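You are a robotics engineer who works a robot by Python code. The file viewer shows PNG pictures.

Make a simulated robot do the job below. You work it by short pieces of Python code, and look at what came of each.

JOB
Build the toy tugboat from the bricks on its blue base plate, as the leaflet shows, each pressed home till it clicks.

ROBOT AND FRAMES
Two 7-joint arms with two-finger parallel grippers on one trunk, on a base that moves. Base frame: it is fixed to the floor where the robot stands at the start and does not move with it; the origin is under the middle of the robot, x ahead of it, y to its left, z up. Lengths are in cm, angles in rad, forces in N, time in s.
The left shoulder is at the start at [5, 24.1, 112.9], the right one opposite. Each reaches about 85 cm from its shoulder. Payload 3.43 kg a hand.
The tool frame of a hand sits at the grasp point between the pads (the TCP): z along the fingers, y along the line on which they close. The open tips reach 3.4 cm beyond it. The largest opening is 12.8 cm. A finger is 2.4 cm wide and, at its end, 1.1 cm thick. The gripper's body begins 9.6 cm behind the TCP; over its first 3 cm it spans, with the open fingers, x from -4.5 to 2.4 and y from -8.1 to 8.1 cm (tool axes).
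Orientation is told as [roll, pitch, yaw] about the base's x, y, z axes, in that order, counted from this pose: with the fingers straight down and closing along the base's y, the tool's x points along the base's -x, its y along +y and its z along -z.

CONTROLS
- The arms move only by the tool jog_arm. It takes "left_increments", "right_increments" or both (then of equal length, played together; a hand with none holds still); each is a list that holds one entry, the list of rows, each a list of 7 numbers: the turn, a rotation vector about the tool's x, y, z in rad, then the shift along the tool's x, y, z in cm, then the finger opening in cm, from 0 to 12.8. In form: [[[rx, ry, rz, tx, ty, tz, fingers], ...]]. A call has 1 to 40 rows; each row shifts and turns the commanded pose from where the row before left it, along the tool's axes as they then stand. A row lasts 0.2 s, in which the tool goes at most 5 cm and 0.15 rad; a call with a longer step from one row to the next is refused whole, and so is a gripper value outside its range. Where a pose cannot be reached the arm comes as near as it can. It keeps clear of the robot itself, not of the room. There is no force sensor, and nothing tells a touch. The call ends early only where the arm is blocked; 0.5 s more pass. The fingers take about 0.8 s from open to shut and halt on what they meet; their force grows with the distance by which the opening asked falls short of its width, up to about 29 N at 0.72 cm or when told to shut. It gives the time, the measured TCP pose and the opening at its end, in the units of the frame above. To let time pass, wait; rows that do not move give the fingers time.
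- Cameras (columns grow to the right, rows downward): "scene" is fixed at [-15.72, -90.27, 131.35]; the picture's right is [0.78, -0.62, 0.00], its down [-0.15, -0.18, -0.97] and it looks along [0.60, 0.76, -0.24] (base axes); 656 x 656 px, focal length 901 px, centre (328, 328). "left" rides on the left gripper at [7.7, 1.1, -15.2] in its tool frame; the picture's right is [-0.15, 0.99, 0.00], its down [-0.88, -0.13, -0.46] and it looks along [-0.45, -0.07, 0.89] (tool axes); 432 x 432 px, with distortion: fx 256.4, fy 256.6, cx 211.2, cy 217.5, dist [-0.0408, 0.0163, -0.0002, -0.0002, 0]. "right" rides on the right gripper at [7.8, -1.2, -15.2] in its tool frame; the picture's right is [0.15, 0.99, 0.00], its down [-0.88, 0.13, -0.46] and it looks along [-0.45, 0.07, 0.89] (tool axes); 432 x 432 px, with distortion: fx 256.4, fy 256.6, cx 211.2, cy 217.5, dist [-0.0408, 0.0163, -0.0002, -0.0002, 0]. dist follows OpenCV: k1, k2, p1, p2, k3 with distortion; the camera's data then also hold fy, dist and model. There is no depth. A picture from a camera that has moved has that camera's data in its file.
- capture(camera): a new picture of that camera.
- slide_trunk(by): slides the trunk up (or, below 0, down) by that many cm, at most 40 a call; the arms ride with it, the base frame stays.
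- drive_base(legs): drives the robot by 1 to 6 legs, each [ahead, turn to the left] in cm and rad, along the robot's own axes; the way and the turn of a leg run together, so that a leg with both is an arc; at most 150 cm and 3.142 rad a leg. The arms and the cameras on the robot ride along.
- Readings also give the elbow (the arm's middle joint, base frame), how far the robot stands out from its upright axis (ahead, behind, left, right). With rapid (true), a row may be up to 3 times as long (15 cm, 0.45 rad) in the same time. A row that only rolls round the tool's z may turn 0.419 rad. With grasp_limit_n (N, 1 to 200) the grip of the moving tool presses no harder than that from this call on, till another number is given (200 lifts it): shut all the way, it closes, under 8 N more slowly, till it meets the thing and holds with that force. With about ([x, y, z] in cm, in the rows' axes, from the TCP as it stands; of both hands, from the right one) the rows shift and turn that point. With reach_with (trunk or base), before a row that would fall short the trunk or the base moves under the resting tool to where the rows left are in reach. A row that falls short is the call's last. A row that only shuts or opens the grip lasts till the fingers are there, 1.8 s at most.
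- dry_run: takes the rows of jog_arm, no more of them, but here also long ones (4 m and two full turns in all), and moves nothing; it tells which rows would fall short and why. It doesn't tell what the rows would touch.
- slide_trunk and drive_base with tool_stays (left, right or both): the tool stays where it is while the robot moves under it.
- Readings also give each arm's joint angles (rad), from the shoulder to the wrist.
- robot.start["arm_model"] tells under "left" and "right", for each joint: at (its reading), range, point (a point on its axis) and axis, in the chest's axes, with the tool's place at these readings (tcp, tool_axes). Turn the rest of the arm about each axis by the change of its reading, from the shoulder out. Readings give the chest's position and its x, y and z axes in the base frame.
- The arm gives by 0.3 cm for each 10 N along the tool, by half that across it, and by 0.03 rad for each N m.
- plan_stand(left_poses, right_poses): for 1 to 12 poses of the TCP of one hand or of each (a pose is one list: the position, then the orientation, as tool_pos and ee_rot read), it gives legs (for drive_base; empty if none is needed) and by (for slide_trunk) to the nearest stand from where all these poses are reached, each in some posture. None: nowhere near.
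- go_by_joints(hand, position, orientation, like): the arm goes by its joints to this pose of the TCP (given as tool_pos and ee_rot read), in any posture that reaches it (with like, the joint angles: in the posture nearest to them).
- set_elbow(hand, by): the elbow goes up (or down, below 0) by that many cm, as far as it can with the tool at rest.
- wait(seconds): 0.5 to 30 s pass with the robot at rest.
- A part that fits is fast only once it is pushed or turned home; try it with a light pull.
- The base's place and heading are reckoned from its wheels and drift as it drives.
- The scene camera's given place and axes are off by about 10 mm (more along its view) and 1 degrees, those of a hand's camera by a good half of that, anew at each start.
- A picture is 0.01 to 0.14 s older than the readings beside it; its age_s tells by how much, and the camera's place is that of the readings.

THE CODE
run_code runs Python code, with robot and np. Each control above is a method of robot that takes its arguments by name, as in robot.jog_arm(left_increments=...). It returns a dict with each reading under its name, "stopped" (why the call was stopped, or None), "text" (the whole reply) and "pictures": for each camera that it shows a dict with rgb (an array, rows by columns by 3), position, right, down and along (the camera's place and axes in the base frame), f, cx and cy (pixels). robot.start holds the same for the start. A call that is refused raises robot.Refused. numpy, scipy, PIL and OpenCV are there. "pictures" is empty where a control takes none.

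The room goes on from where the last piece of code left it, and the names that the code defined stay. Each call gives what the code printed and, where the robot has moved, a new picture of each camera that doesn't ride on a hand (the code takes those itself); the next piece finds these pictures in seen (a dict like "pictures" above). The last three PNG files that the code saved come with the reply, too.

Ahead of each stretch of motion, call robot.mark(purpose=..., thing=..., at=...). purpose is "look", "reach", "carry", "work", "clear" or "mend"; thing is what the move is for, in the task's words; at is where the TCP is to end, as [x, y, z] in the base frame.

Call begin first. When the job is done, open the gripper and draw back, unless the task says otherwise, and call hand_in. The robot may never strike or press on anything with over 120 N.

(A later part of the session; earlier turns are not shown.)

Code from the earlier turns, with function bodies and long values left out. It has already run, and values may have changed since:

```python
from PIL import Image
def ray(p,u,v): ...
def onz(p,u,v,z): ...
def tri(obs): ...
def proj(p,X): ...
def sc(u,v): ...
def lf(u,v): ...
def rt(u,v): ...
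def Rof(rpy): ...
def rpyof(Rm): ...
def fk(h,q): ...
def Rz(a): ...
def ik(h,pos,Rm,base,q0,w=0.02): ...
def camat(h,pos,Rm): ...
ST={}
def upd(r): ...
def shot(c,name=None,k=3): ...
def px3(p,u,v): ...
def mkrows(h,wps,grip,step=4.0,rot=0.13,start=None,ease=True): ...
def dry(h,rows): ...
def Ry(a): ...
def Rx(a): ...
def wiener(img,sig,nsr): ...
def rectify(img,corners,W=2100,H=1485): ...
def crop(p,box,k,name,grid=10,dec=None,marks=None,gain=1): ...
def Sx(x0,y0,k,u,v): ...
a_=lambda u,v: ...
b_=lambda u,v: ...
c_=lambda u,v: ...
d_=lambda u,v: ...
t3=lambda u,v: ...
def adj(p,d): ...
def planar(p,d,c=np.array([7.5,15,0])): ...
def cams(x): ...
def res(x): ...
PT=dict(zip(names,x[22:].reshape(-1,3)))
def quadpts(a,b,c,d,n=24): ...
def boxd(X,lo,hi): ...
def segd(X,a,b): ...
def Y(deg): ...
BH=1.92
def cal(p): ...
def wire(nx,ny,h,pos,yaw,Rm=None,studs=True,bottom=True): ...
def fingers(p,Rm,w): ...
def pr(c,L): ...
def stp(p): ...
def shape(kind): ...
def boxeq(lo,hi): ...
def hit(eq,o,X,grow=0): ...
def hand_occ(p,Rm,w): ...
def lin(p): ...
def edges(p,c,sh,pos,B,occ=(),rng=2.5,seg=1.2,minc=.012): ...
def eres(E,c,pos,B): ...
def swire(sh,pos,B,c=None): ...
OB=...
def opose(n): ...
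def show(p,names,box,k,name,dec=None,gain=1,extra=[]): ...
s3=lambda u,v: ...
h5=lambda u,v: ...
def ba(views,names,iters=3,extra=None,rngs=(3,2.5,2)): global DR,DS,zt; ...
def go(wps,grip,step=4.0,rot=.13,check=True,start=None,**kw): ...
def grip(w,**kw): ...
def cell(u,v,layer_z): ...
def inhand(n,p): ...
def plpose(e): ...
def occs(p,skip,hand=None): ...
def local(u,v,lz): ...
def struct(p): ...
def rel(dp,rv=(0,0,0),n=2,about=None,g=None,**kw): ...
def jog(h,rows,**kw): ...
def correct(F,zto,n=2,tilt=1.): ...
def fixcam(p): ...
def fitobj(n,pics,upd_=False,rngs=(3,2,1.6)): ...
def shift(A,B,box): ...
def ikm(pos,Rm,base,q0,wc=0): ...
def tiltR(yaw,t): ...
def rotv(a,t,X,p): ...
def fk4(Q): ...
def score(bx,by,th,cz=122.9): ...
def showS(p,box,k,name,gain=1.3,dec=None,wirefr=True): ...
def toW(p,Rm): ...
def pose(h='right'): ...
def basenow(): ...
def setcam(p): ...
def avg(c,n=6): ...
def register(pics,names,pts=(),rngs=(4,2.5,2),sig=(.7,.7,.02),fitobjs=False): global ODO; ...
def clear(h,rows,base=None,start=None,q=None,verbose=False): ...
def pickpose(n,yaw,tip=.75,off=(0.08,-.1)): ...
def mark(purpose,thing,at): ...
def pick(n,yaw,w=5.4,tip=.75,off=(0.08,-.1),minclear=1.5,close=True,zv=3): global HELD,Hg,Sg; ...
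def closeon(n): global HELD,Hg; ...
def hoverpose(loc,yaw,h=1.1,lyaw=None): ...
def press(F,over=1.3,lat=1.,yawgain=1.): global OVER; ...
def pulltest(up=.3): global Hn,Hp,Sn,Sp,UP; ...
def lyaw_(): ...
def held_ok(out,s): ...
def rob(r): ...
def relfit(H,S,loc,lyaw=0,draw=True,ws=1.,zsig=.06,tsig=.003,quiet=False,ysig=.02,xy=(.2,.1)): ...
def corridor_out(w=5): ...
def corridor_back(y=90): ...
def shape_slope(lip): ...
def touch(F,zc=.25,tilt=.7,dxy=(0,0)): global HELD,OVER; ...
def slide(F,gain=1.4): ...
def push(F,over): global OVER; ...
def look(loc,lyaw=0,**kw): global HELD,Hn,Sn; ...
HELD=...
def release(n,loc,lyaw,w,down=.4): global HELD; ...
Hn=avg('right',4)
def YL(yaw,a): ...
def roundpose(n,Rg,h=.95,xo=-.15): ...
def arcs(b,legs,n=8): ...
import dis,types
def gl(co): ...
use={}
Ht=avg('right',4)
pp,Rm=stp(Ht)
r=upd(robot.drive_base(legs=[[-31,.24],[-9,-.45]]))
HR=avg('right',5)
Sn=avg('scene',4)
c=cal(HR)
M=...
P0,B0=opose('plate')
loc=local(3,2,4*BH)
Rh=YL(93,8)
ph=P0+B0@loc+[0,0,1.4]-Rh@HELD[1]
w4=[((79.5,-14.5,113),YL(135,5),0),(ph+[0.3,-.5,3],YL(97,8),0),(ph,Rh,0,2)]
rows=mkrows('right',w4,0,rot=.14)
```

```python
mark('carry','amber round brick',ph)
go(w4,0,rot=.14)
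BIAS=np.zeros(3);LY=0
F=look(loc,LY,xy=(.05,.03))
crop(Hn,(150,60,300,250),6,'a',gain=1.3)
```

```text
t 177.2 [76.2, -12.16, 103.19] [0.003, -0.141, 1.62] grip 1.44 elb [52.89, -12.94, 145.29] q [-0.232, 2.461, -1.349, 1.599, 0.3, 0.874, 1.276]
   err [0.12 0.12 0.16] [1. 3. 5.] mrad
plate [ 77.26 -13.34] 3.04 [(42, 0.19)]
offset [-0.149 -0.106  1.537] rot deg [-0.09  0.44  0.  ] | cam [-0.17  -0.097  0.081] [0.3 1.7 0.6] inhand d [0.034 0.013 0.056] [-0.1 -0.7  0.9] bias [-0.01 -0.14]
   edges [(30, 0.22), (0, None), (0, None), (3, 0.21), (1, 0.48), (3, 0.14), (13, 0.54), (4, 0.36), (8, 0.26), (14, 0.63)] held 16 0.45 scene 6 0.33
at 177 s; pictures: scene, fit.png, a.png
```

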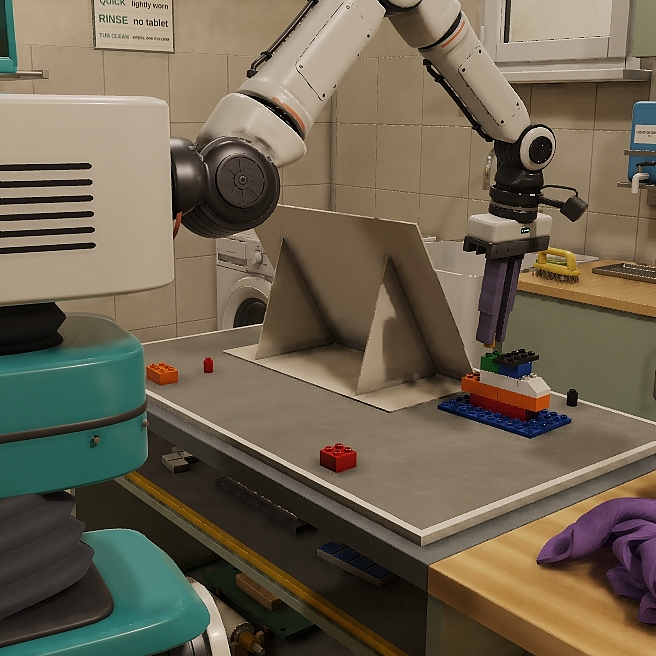

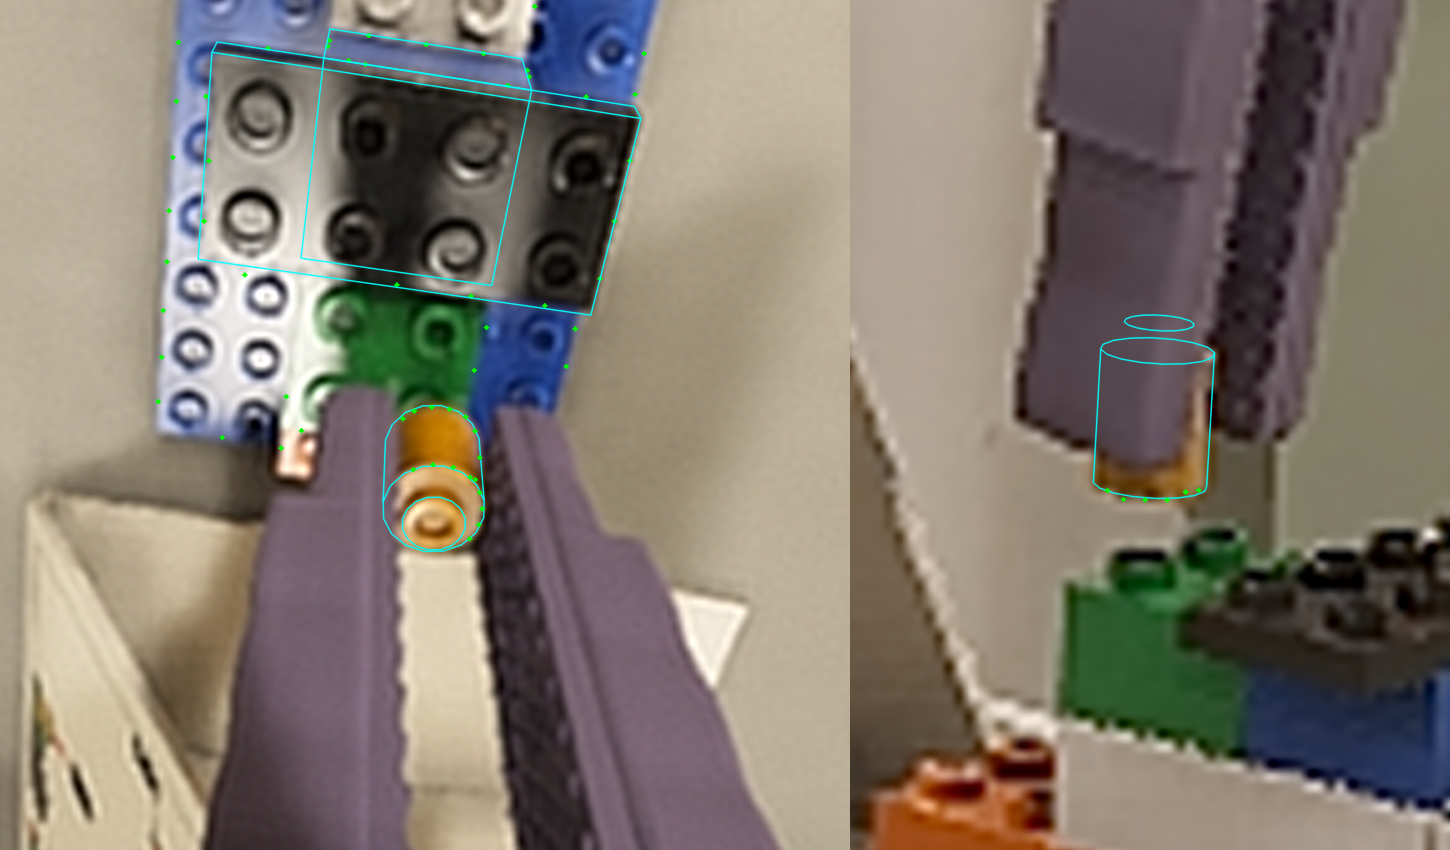

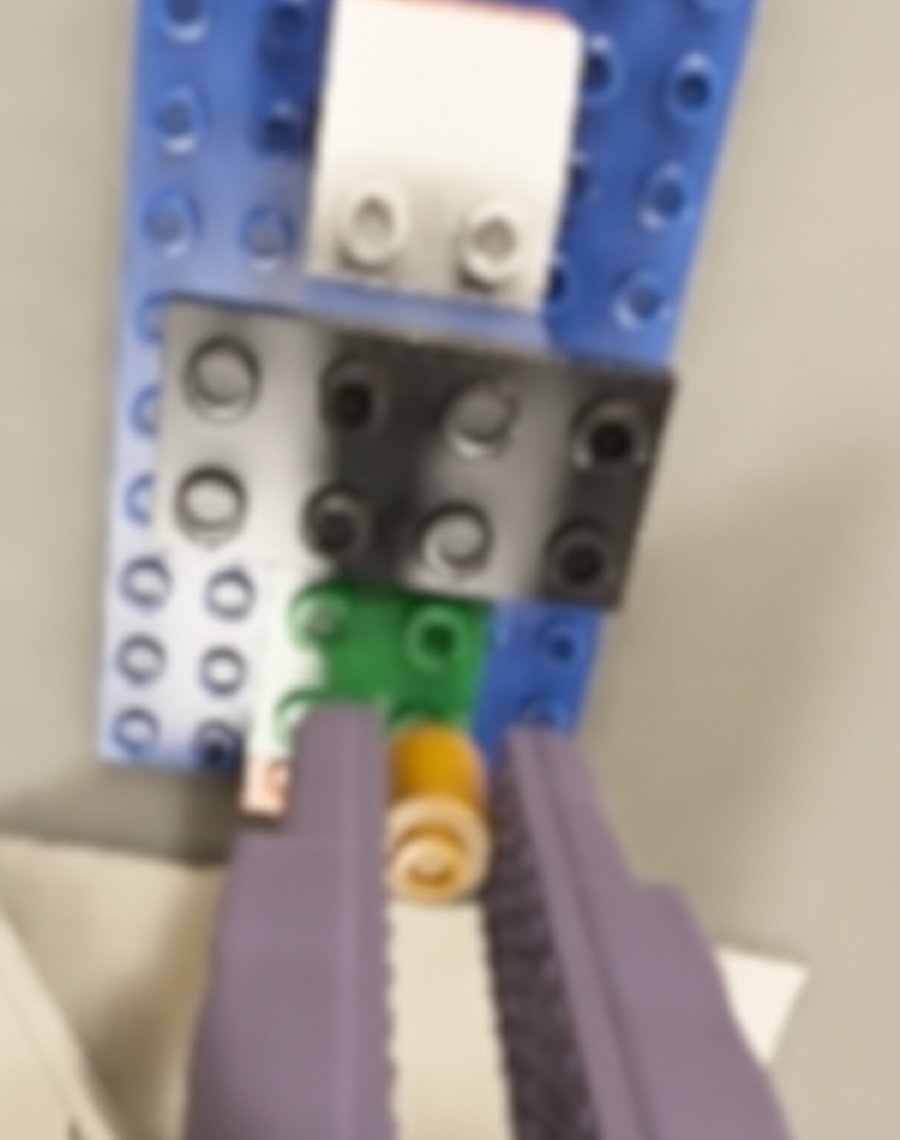

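```python
BIAS=F['x'][:3].copy()
mark('carry','amber round brick',pose()[0]-[0,0,1.2])
p_before=pose()[0]
touch(F,zc=.33,tilt=.7)
print(pose()[0]-p_before)
F=look(loc,LY,xy=(.05,.03))
def studcheck(F,box=(170,110,280,230),k=8):
    c=F['c'];M=swire(F['held'][0],F['bp'],F['bB'],c)
    for s_,pos,B,k_ in struct(Hn)[7:]: M+=swire(s_,pos,B,c)
    a=crop(Hn,box,k,None,marks=M,dec=(1,.01))
    cs=cal(Sn);u=proj(cs,F['bp']+[0,0,.3])[0].round();M=swire(F['held'][0],F['bp'],F['bB'],cs)
    for s_,pos,B,k_ in struct(Sn)[7:]: M+=swire(s_,pos,B,cs)
    hh=a.shape[0]//2//16
    b=crop(Sn,(u[0]-20,u[1]-hh/2,u[0]+20,u[1]+hh/2),16,None,marks=M,gain=1.5);b2=crop(Sn,(u[0]-20,u[1]-hh/2,u[0]+20,u[1]+hh/2),16,None,gain=1.5)
    b=np.vstack([b,b2]);b=np.pad(b,((0,a.shape[0]-b.shape[0]),(0,0),(0,0)))
    Image.fromarray(np.hstack([a,b])).save('a.png')
studcheck(F)
```

```text
t 178.4 [76.2, -12.08, 102.22] [-0.01, -0.142, 1.611] grip 1.44 elb [53.4, -12.99, 144.59] q [-0.236, 2.442, -1.339, 1.611, 0.307, 0.829, 1.276]
[-0.    0.08 -0.97]
plate [ 77.26 -13.33] 3.0 [(42, 0.2)]
offset [0.013 0.057 0.525] rot deg [-0.01 -0.32  0.  ] | cam [-0.138 -0.127  0.073] [1.1 1.4 1.2] inhand d [-0.008  0.002  0.027] [-0.2 -0.3  1.3] bias [ 0.03 -0.13]
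   edges [(30, 0.22), (0, None), (0, None), (3, 0.16), (0, None), (3, 0.26), (12, 0.6), (5, 0.86), (8, 0.36), (13, 0.31)] held 16 0.39 scene 6 0.51
at 178 s; pictures: scene, fit.png, a.png
```

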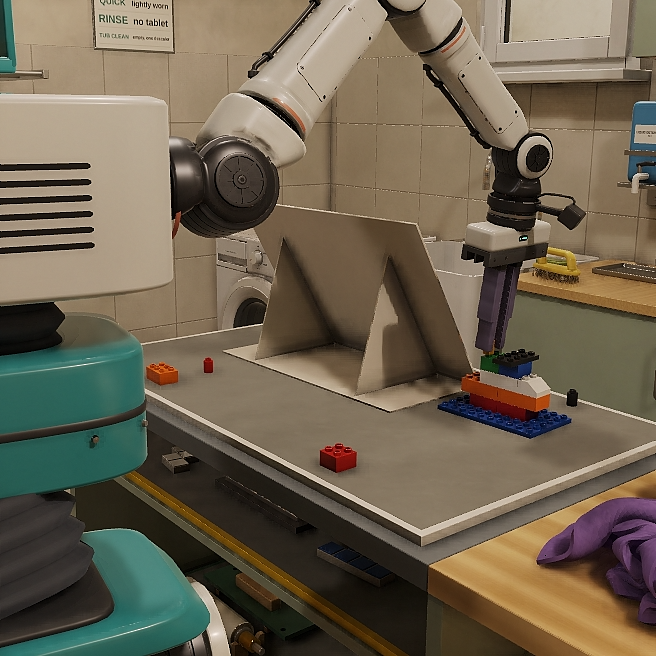

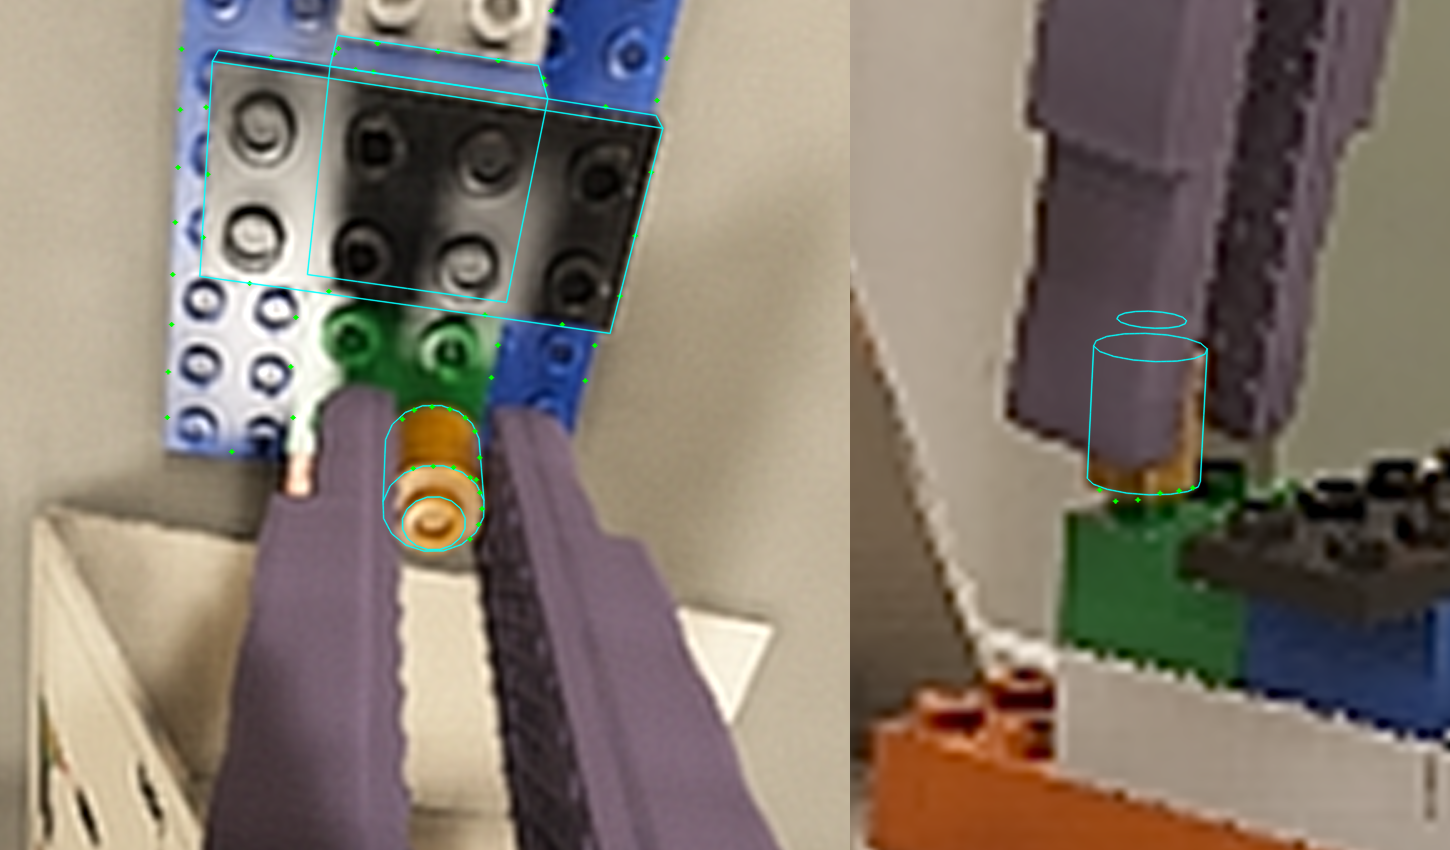

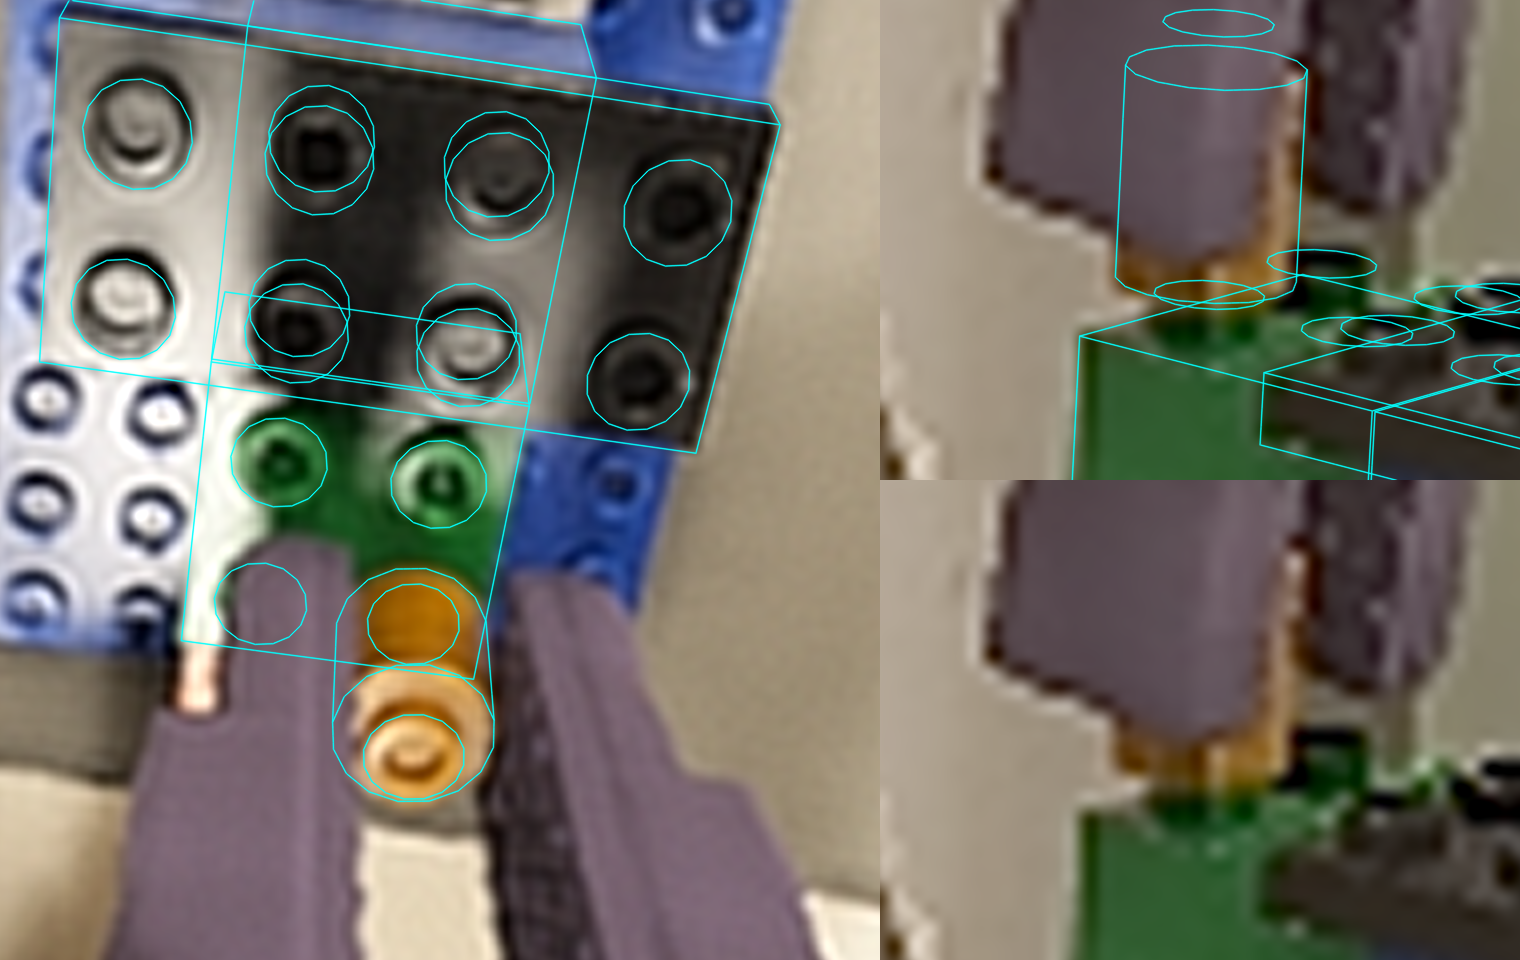

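```python
B0=opose('plate')[1];p,Rm=pose()
d=B0@np.array([-.01,-.09,.08])
jog('right',[[0,0,0,*map(float,Rm.T@d/2),0]]*2);OVER=.17
print(pose()[0]-p)
F=look(loc,LY,xy=(.05,.03));studcheck(F)
```

```text
t 179.2 [76.17, -12.11, 102.23] [-0.01, -0.142, 1.611] grip 1.44 elb [53.4, -12.99, 144.59] q [-0.232, 2.445, -1.342, 1.616, 0.307, 0.827, 1.274]
[-0.03 -0.03  0.01]
plate [ 77.26 -13.33] 3.01 [(42, 0.2)]
offset [-0.024  0.027  0.503] rot deg [ 0.02 -0.33  0.  ] | cam [-0.14  -0.126  0.058] [0.9 1.  0.8] inhand d [-0.005  0.001  0.039] [-0.2 -0.5  1.2] bias [ 0.07 -0.18]
   edges [(30, 0.22), (0, None), (0, None), (3, 0.29), (0, None), (3, 0.17), (13, 0.53), (5, 0.81), (8, 0.55), (14, 0.61)] held 16 0.43 scene 6 0.39
at 179 s; pictures: scene, fit.png, a.png
```

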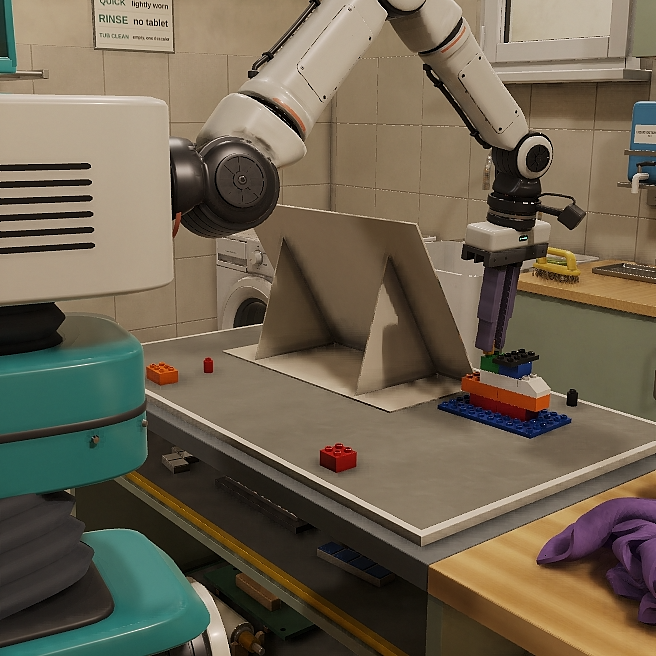

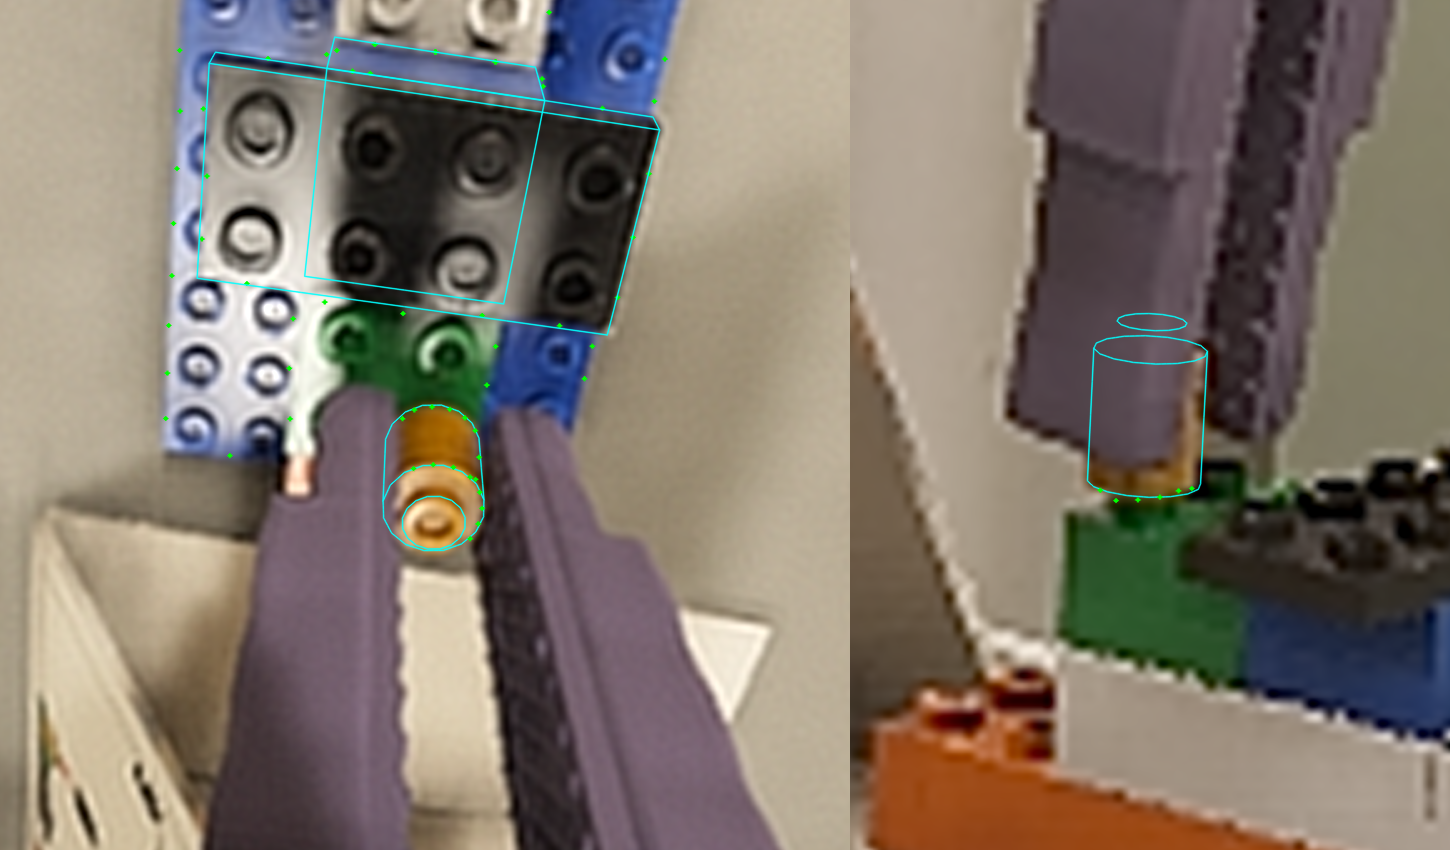

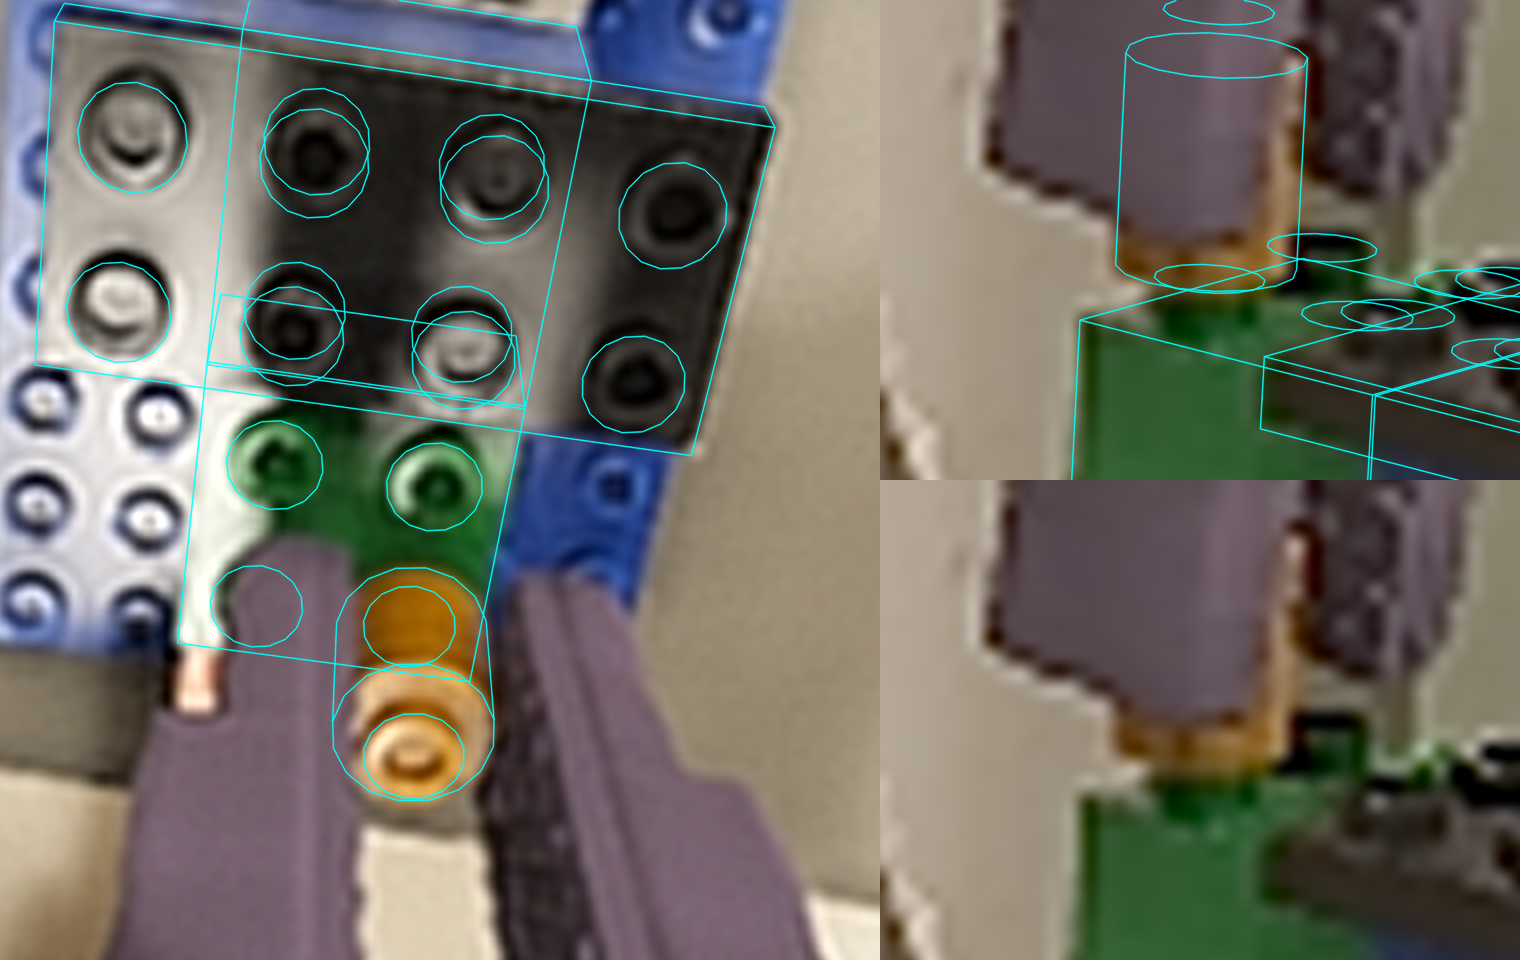

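```python
mark('work','amber round brick',pose()[0]-[0,0,.42])
p,Rm=pose();d=B0@np.array([.01,-.04,-.75])
jog('right',[[0,0,0,*map(float,Rm.T@d/3),0]]*3);OVER=.17+.75-.42
print(pose()[0]-p)
F=look(loc,LY,xy=(.05,.03));studcheck(F)
```

```text
t 180.1 [76.15, -12.13, 102.22] [-0.013, -0.143, 1.613] grip 1.44 elb [53.29, -12.93, 144.75] q [-0.232, 2.436, -1.34, 1.607, 0.307, 0.827, 1.274]
[-0.02 -0.02 -0.01]
plate [ 77.27 -13.34] 2.96 [(42, 0.21)]
offset [-0.039  0.018  0.499] rot deg [ 0.12 -0.45  0.  ] | cam [-0.152 -0.063  0.045] [ 0.7  1.4 -0.1] inhand d [-0.005  0.002  0.04 ] [-0.2 -0.5  1. ] bias [ 0.04 -0.15]
   edges [(30, 0.19), (0, None), (0, None), (3, 0.22), (0, None), (3, 0.32), (11, 0.53), (5, 0.33), (8, 0.41), (15, 0.44)] held 16 0.4 scene 6 0.26
at 180 s; pictures: scene, fit.png, a.png
```

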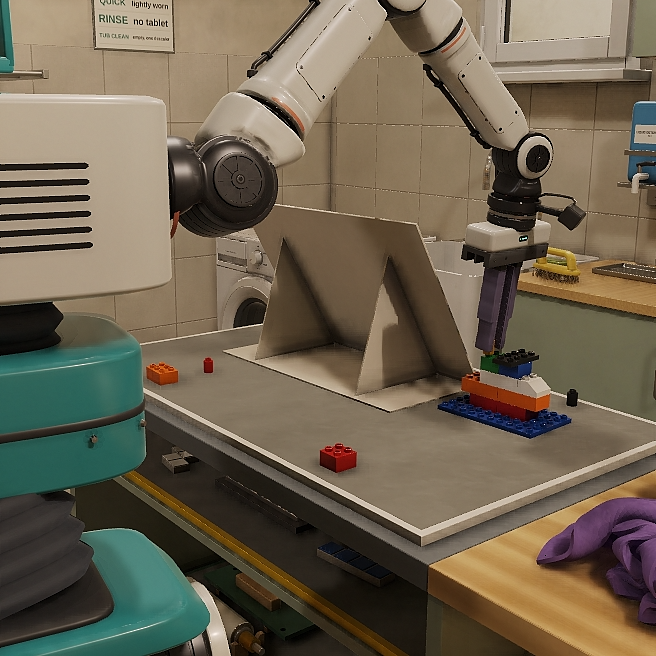

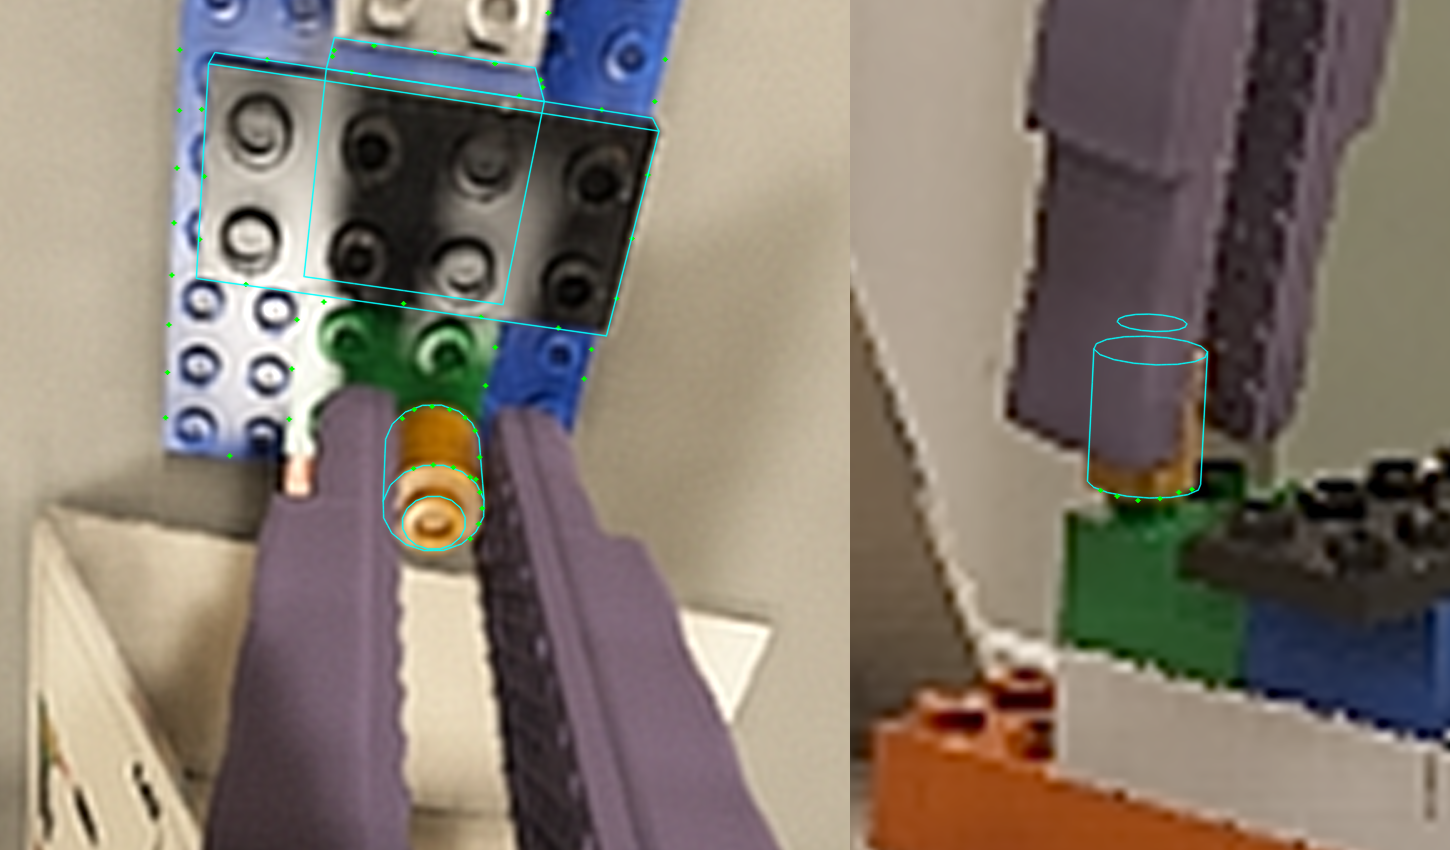

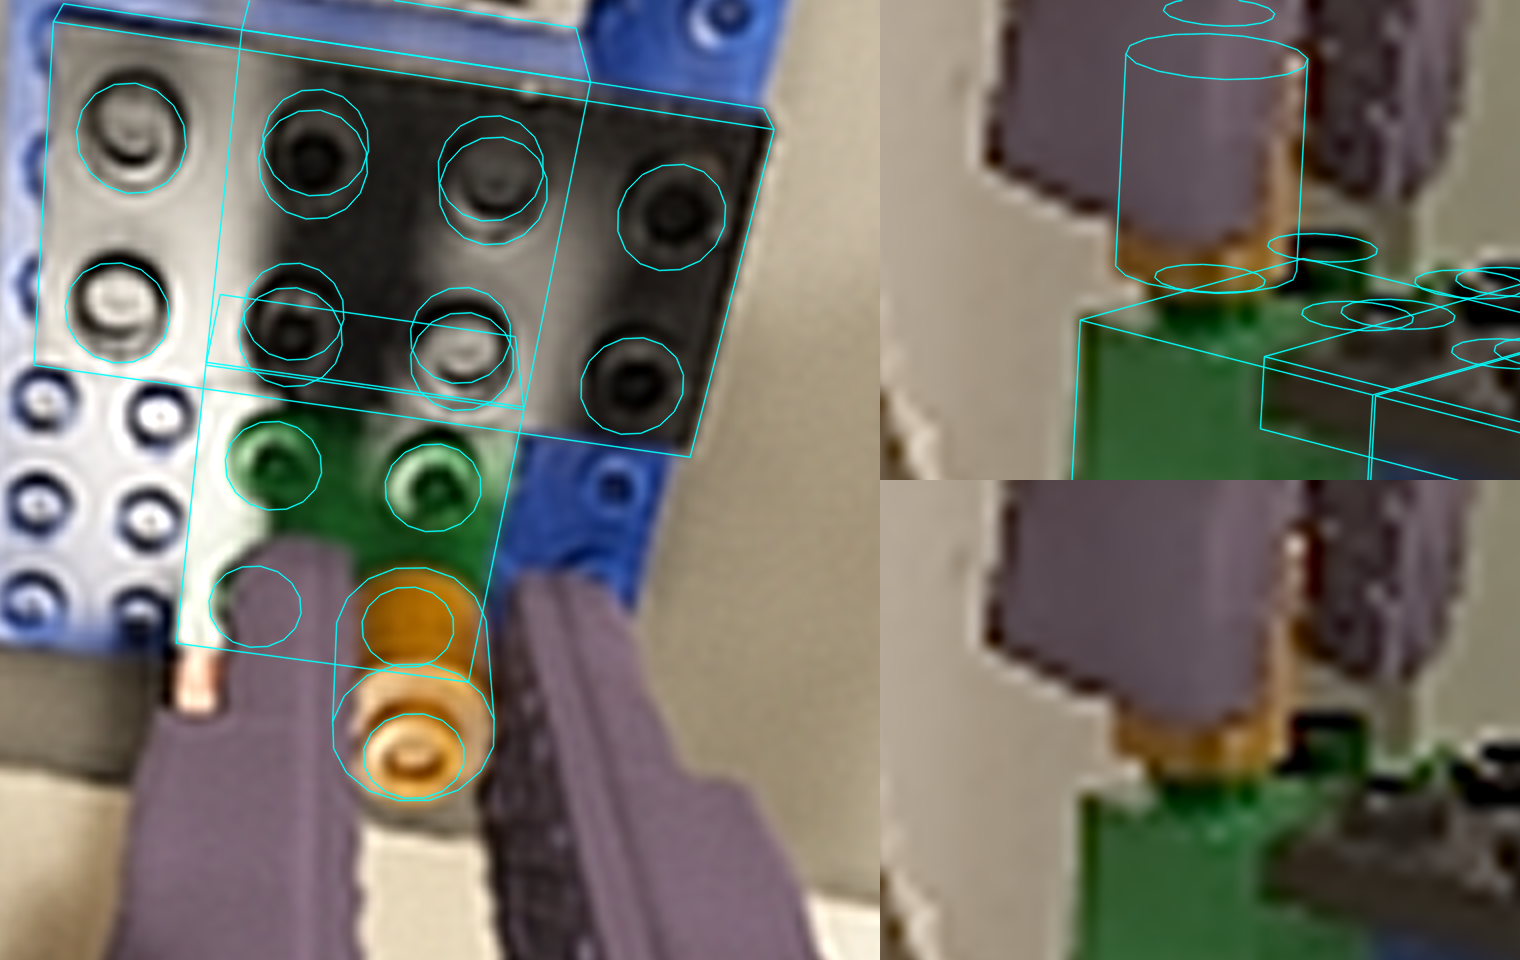

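```python
Fstuck=F;Hstuck=Hn;Sstuck=Sn
mark('mend','amber round brick',pose()[0])
p,Rm=pose();d1=B0@np.array([0,0,.8]);d2=B0@np.array([.04,-.06,0])
jog('right',[[0,0,0,*map(float,Rm.T@d1/2),0]]*2+[[0,0,0,*map(float,Rm.T@d2),0]]);OVER=.12
print(pose()[0]-p)
F=look(loc,LY,xy=(.05,.03));studcheck(F)
```

```text
t 181.3 [76.23, -12.32, 102.18] [-0.009, -0.14, 1.61] grip 1.44 elb [53.4, -12.58, 144.42] q [-0.232, 2.442, -1.344, 1.607, 0.305, 0.833, 1.276]
[ 0.08 -0.19 -0.04]
plate [ 77.35 -13.4 ] 2.82 [(42, 0.17)]
offset [-0.006 -0.061  0.492] rot deg [-0.08 -0.23  0.  ] | cam [-0.068 -0.041  0.076] [0.4 2.  2.9] inhand d [-0.005  0.001  0.039] [-0.2 -0.5  0.8] bias [ 0.02 -0.18]
   edges [(30, 0.18), (0, None), (0, None), (3, 0.23), (0, None), (3, 0.31), (13, 0.67), (3, 0.89), (9, 0.43), (15, 0.25)] held 16 0.45 scene 6 0.38
at 181 s; pictures: scene, fit.png, a.png
```

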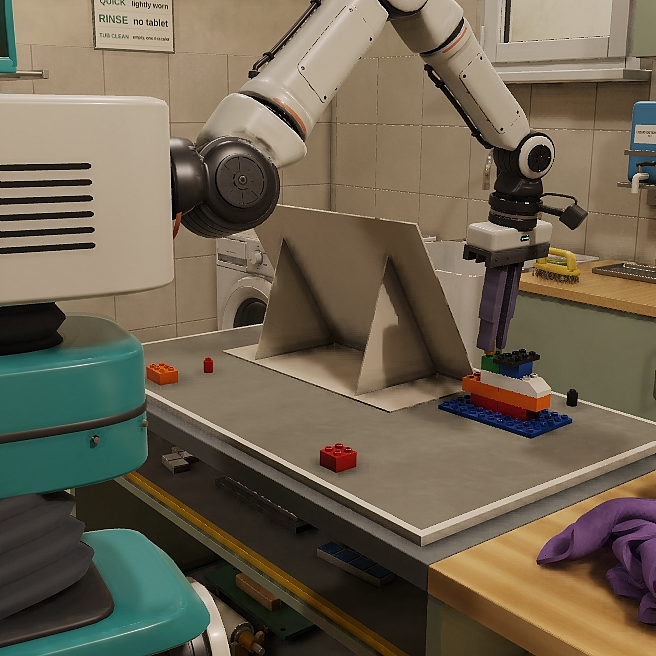

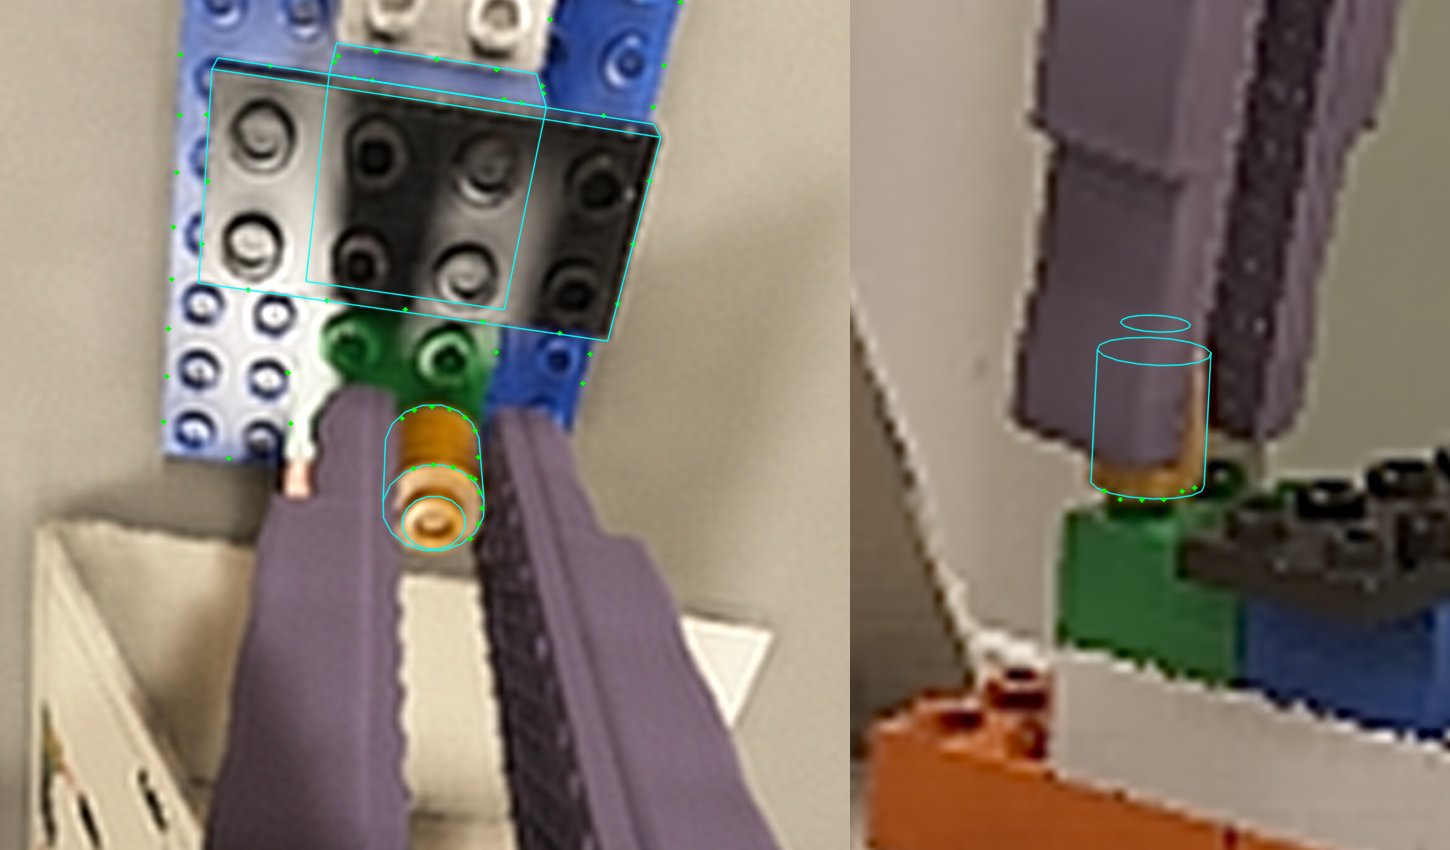

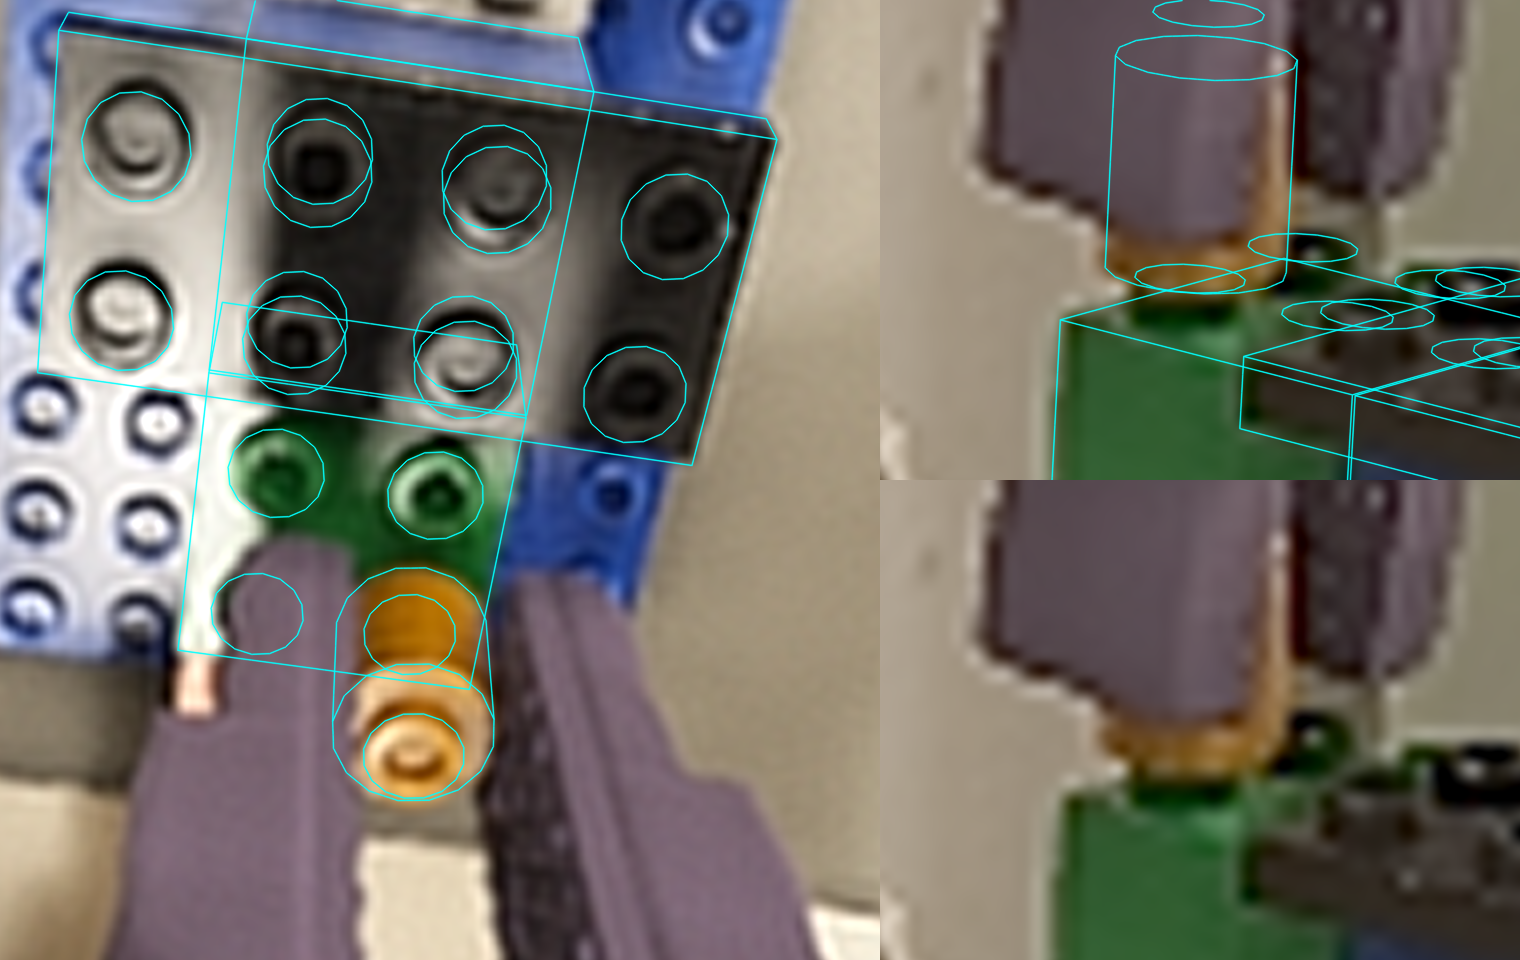

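```python
mark('work','amber round brick',pose()[0]-[0,0,.4])
p,Rm=pose();d=B0@np.array([0,0,-.85])
jog('right',[[0,0,0,*map(float,Rm.T@d/3),0]]*3);OVER=.12+.85+(pose()[0]-p)[2]
print(pose()[0]-p,OVER)
F=look(loc,LY,xy=(.05,.03));studcheck(F)
```

```text
t 182.2 [76.47, -12.37, 101.71] [-0.011, -0.138, 1.613] grip 1.44 elb [53.56, -13.1, 144.38] q [-0.236, 2.429, -1.339, 1.607, 0.305, 0.819, 1.274]
[ 0.24 -0.05 -0.47] 0.4999999999999869
plate [ 77.38 -13.36] 2.63 [(42, 0.22)]
offset [-0.004 -0.044  0.068] rot deg [-0.08 -0.36  0.  ] | cam [-0.187  0.006  0.042] [1.  2.4 0.4] inhand d [-0.002 -0.     0.035] [-0.2 -0.7  1.1] bias [-0.01 -0.18]
   edges [(30, 0.24), (0, None), (0, None), (3, 0.26), (0, None), (3, 0.3), (13, 0.58), (2, 0.11), (10, 0.29), (14, 0.24)] held 16 0.44 scene 6 0.78
at 182 s; pictures: scene, fit.png, a.png
```

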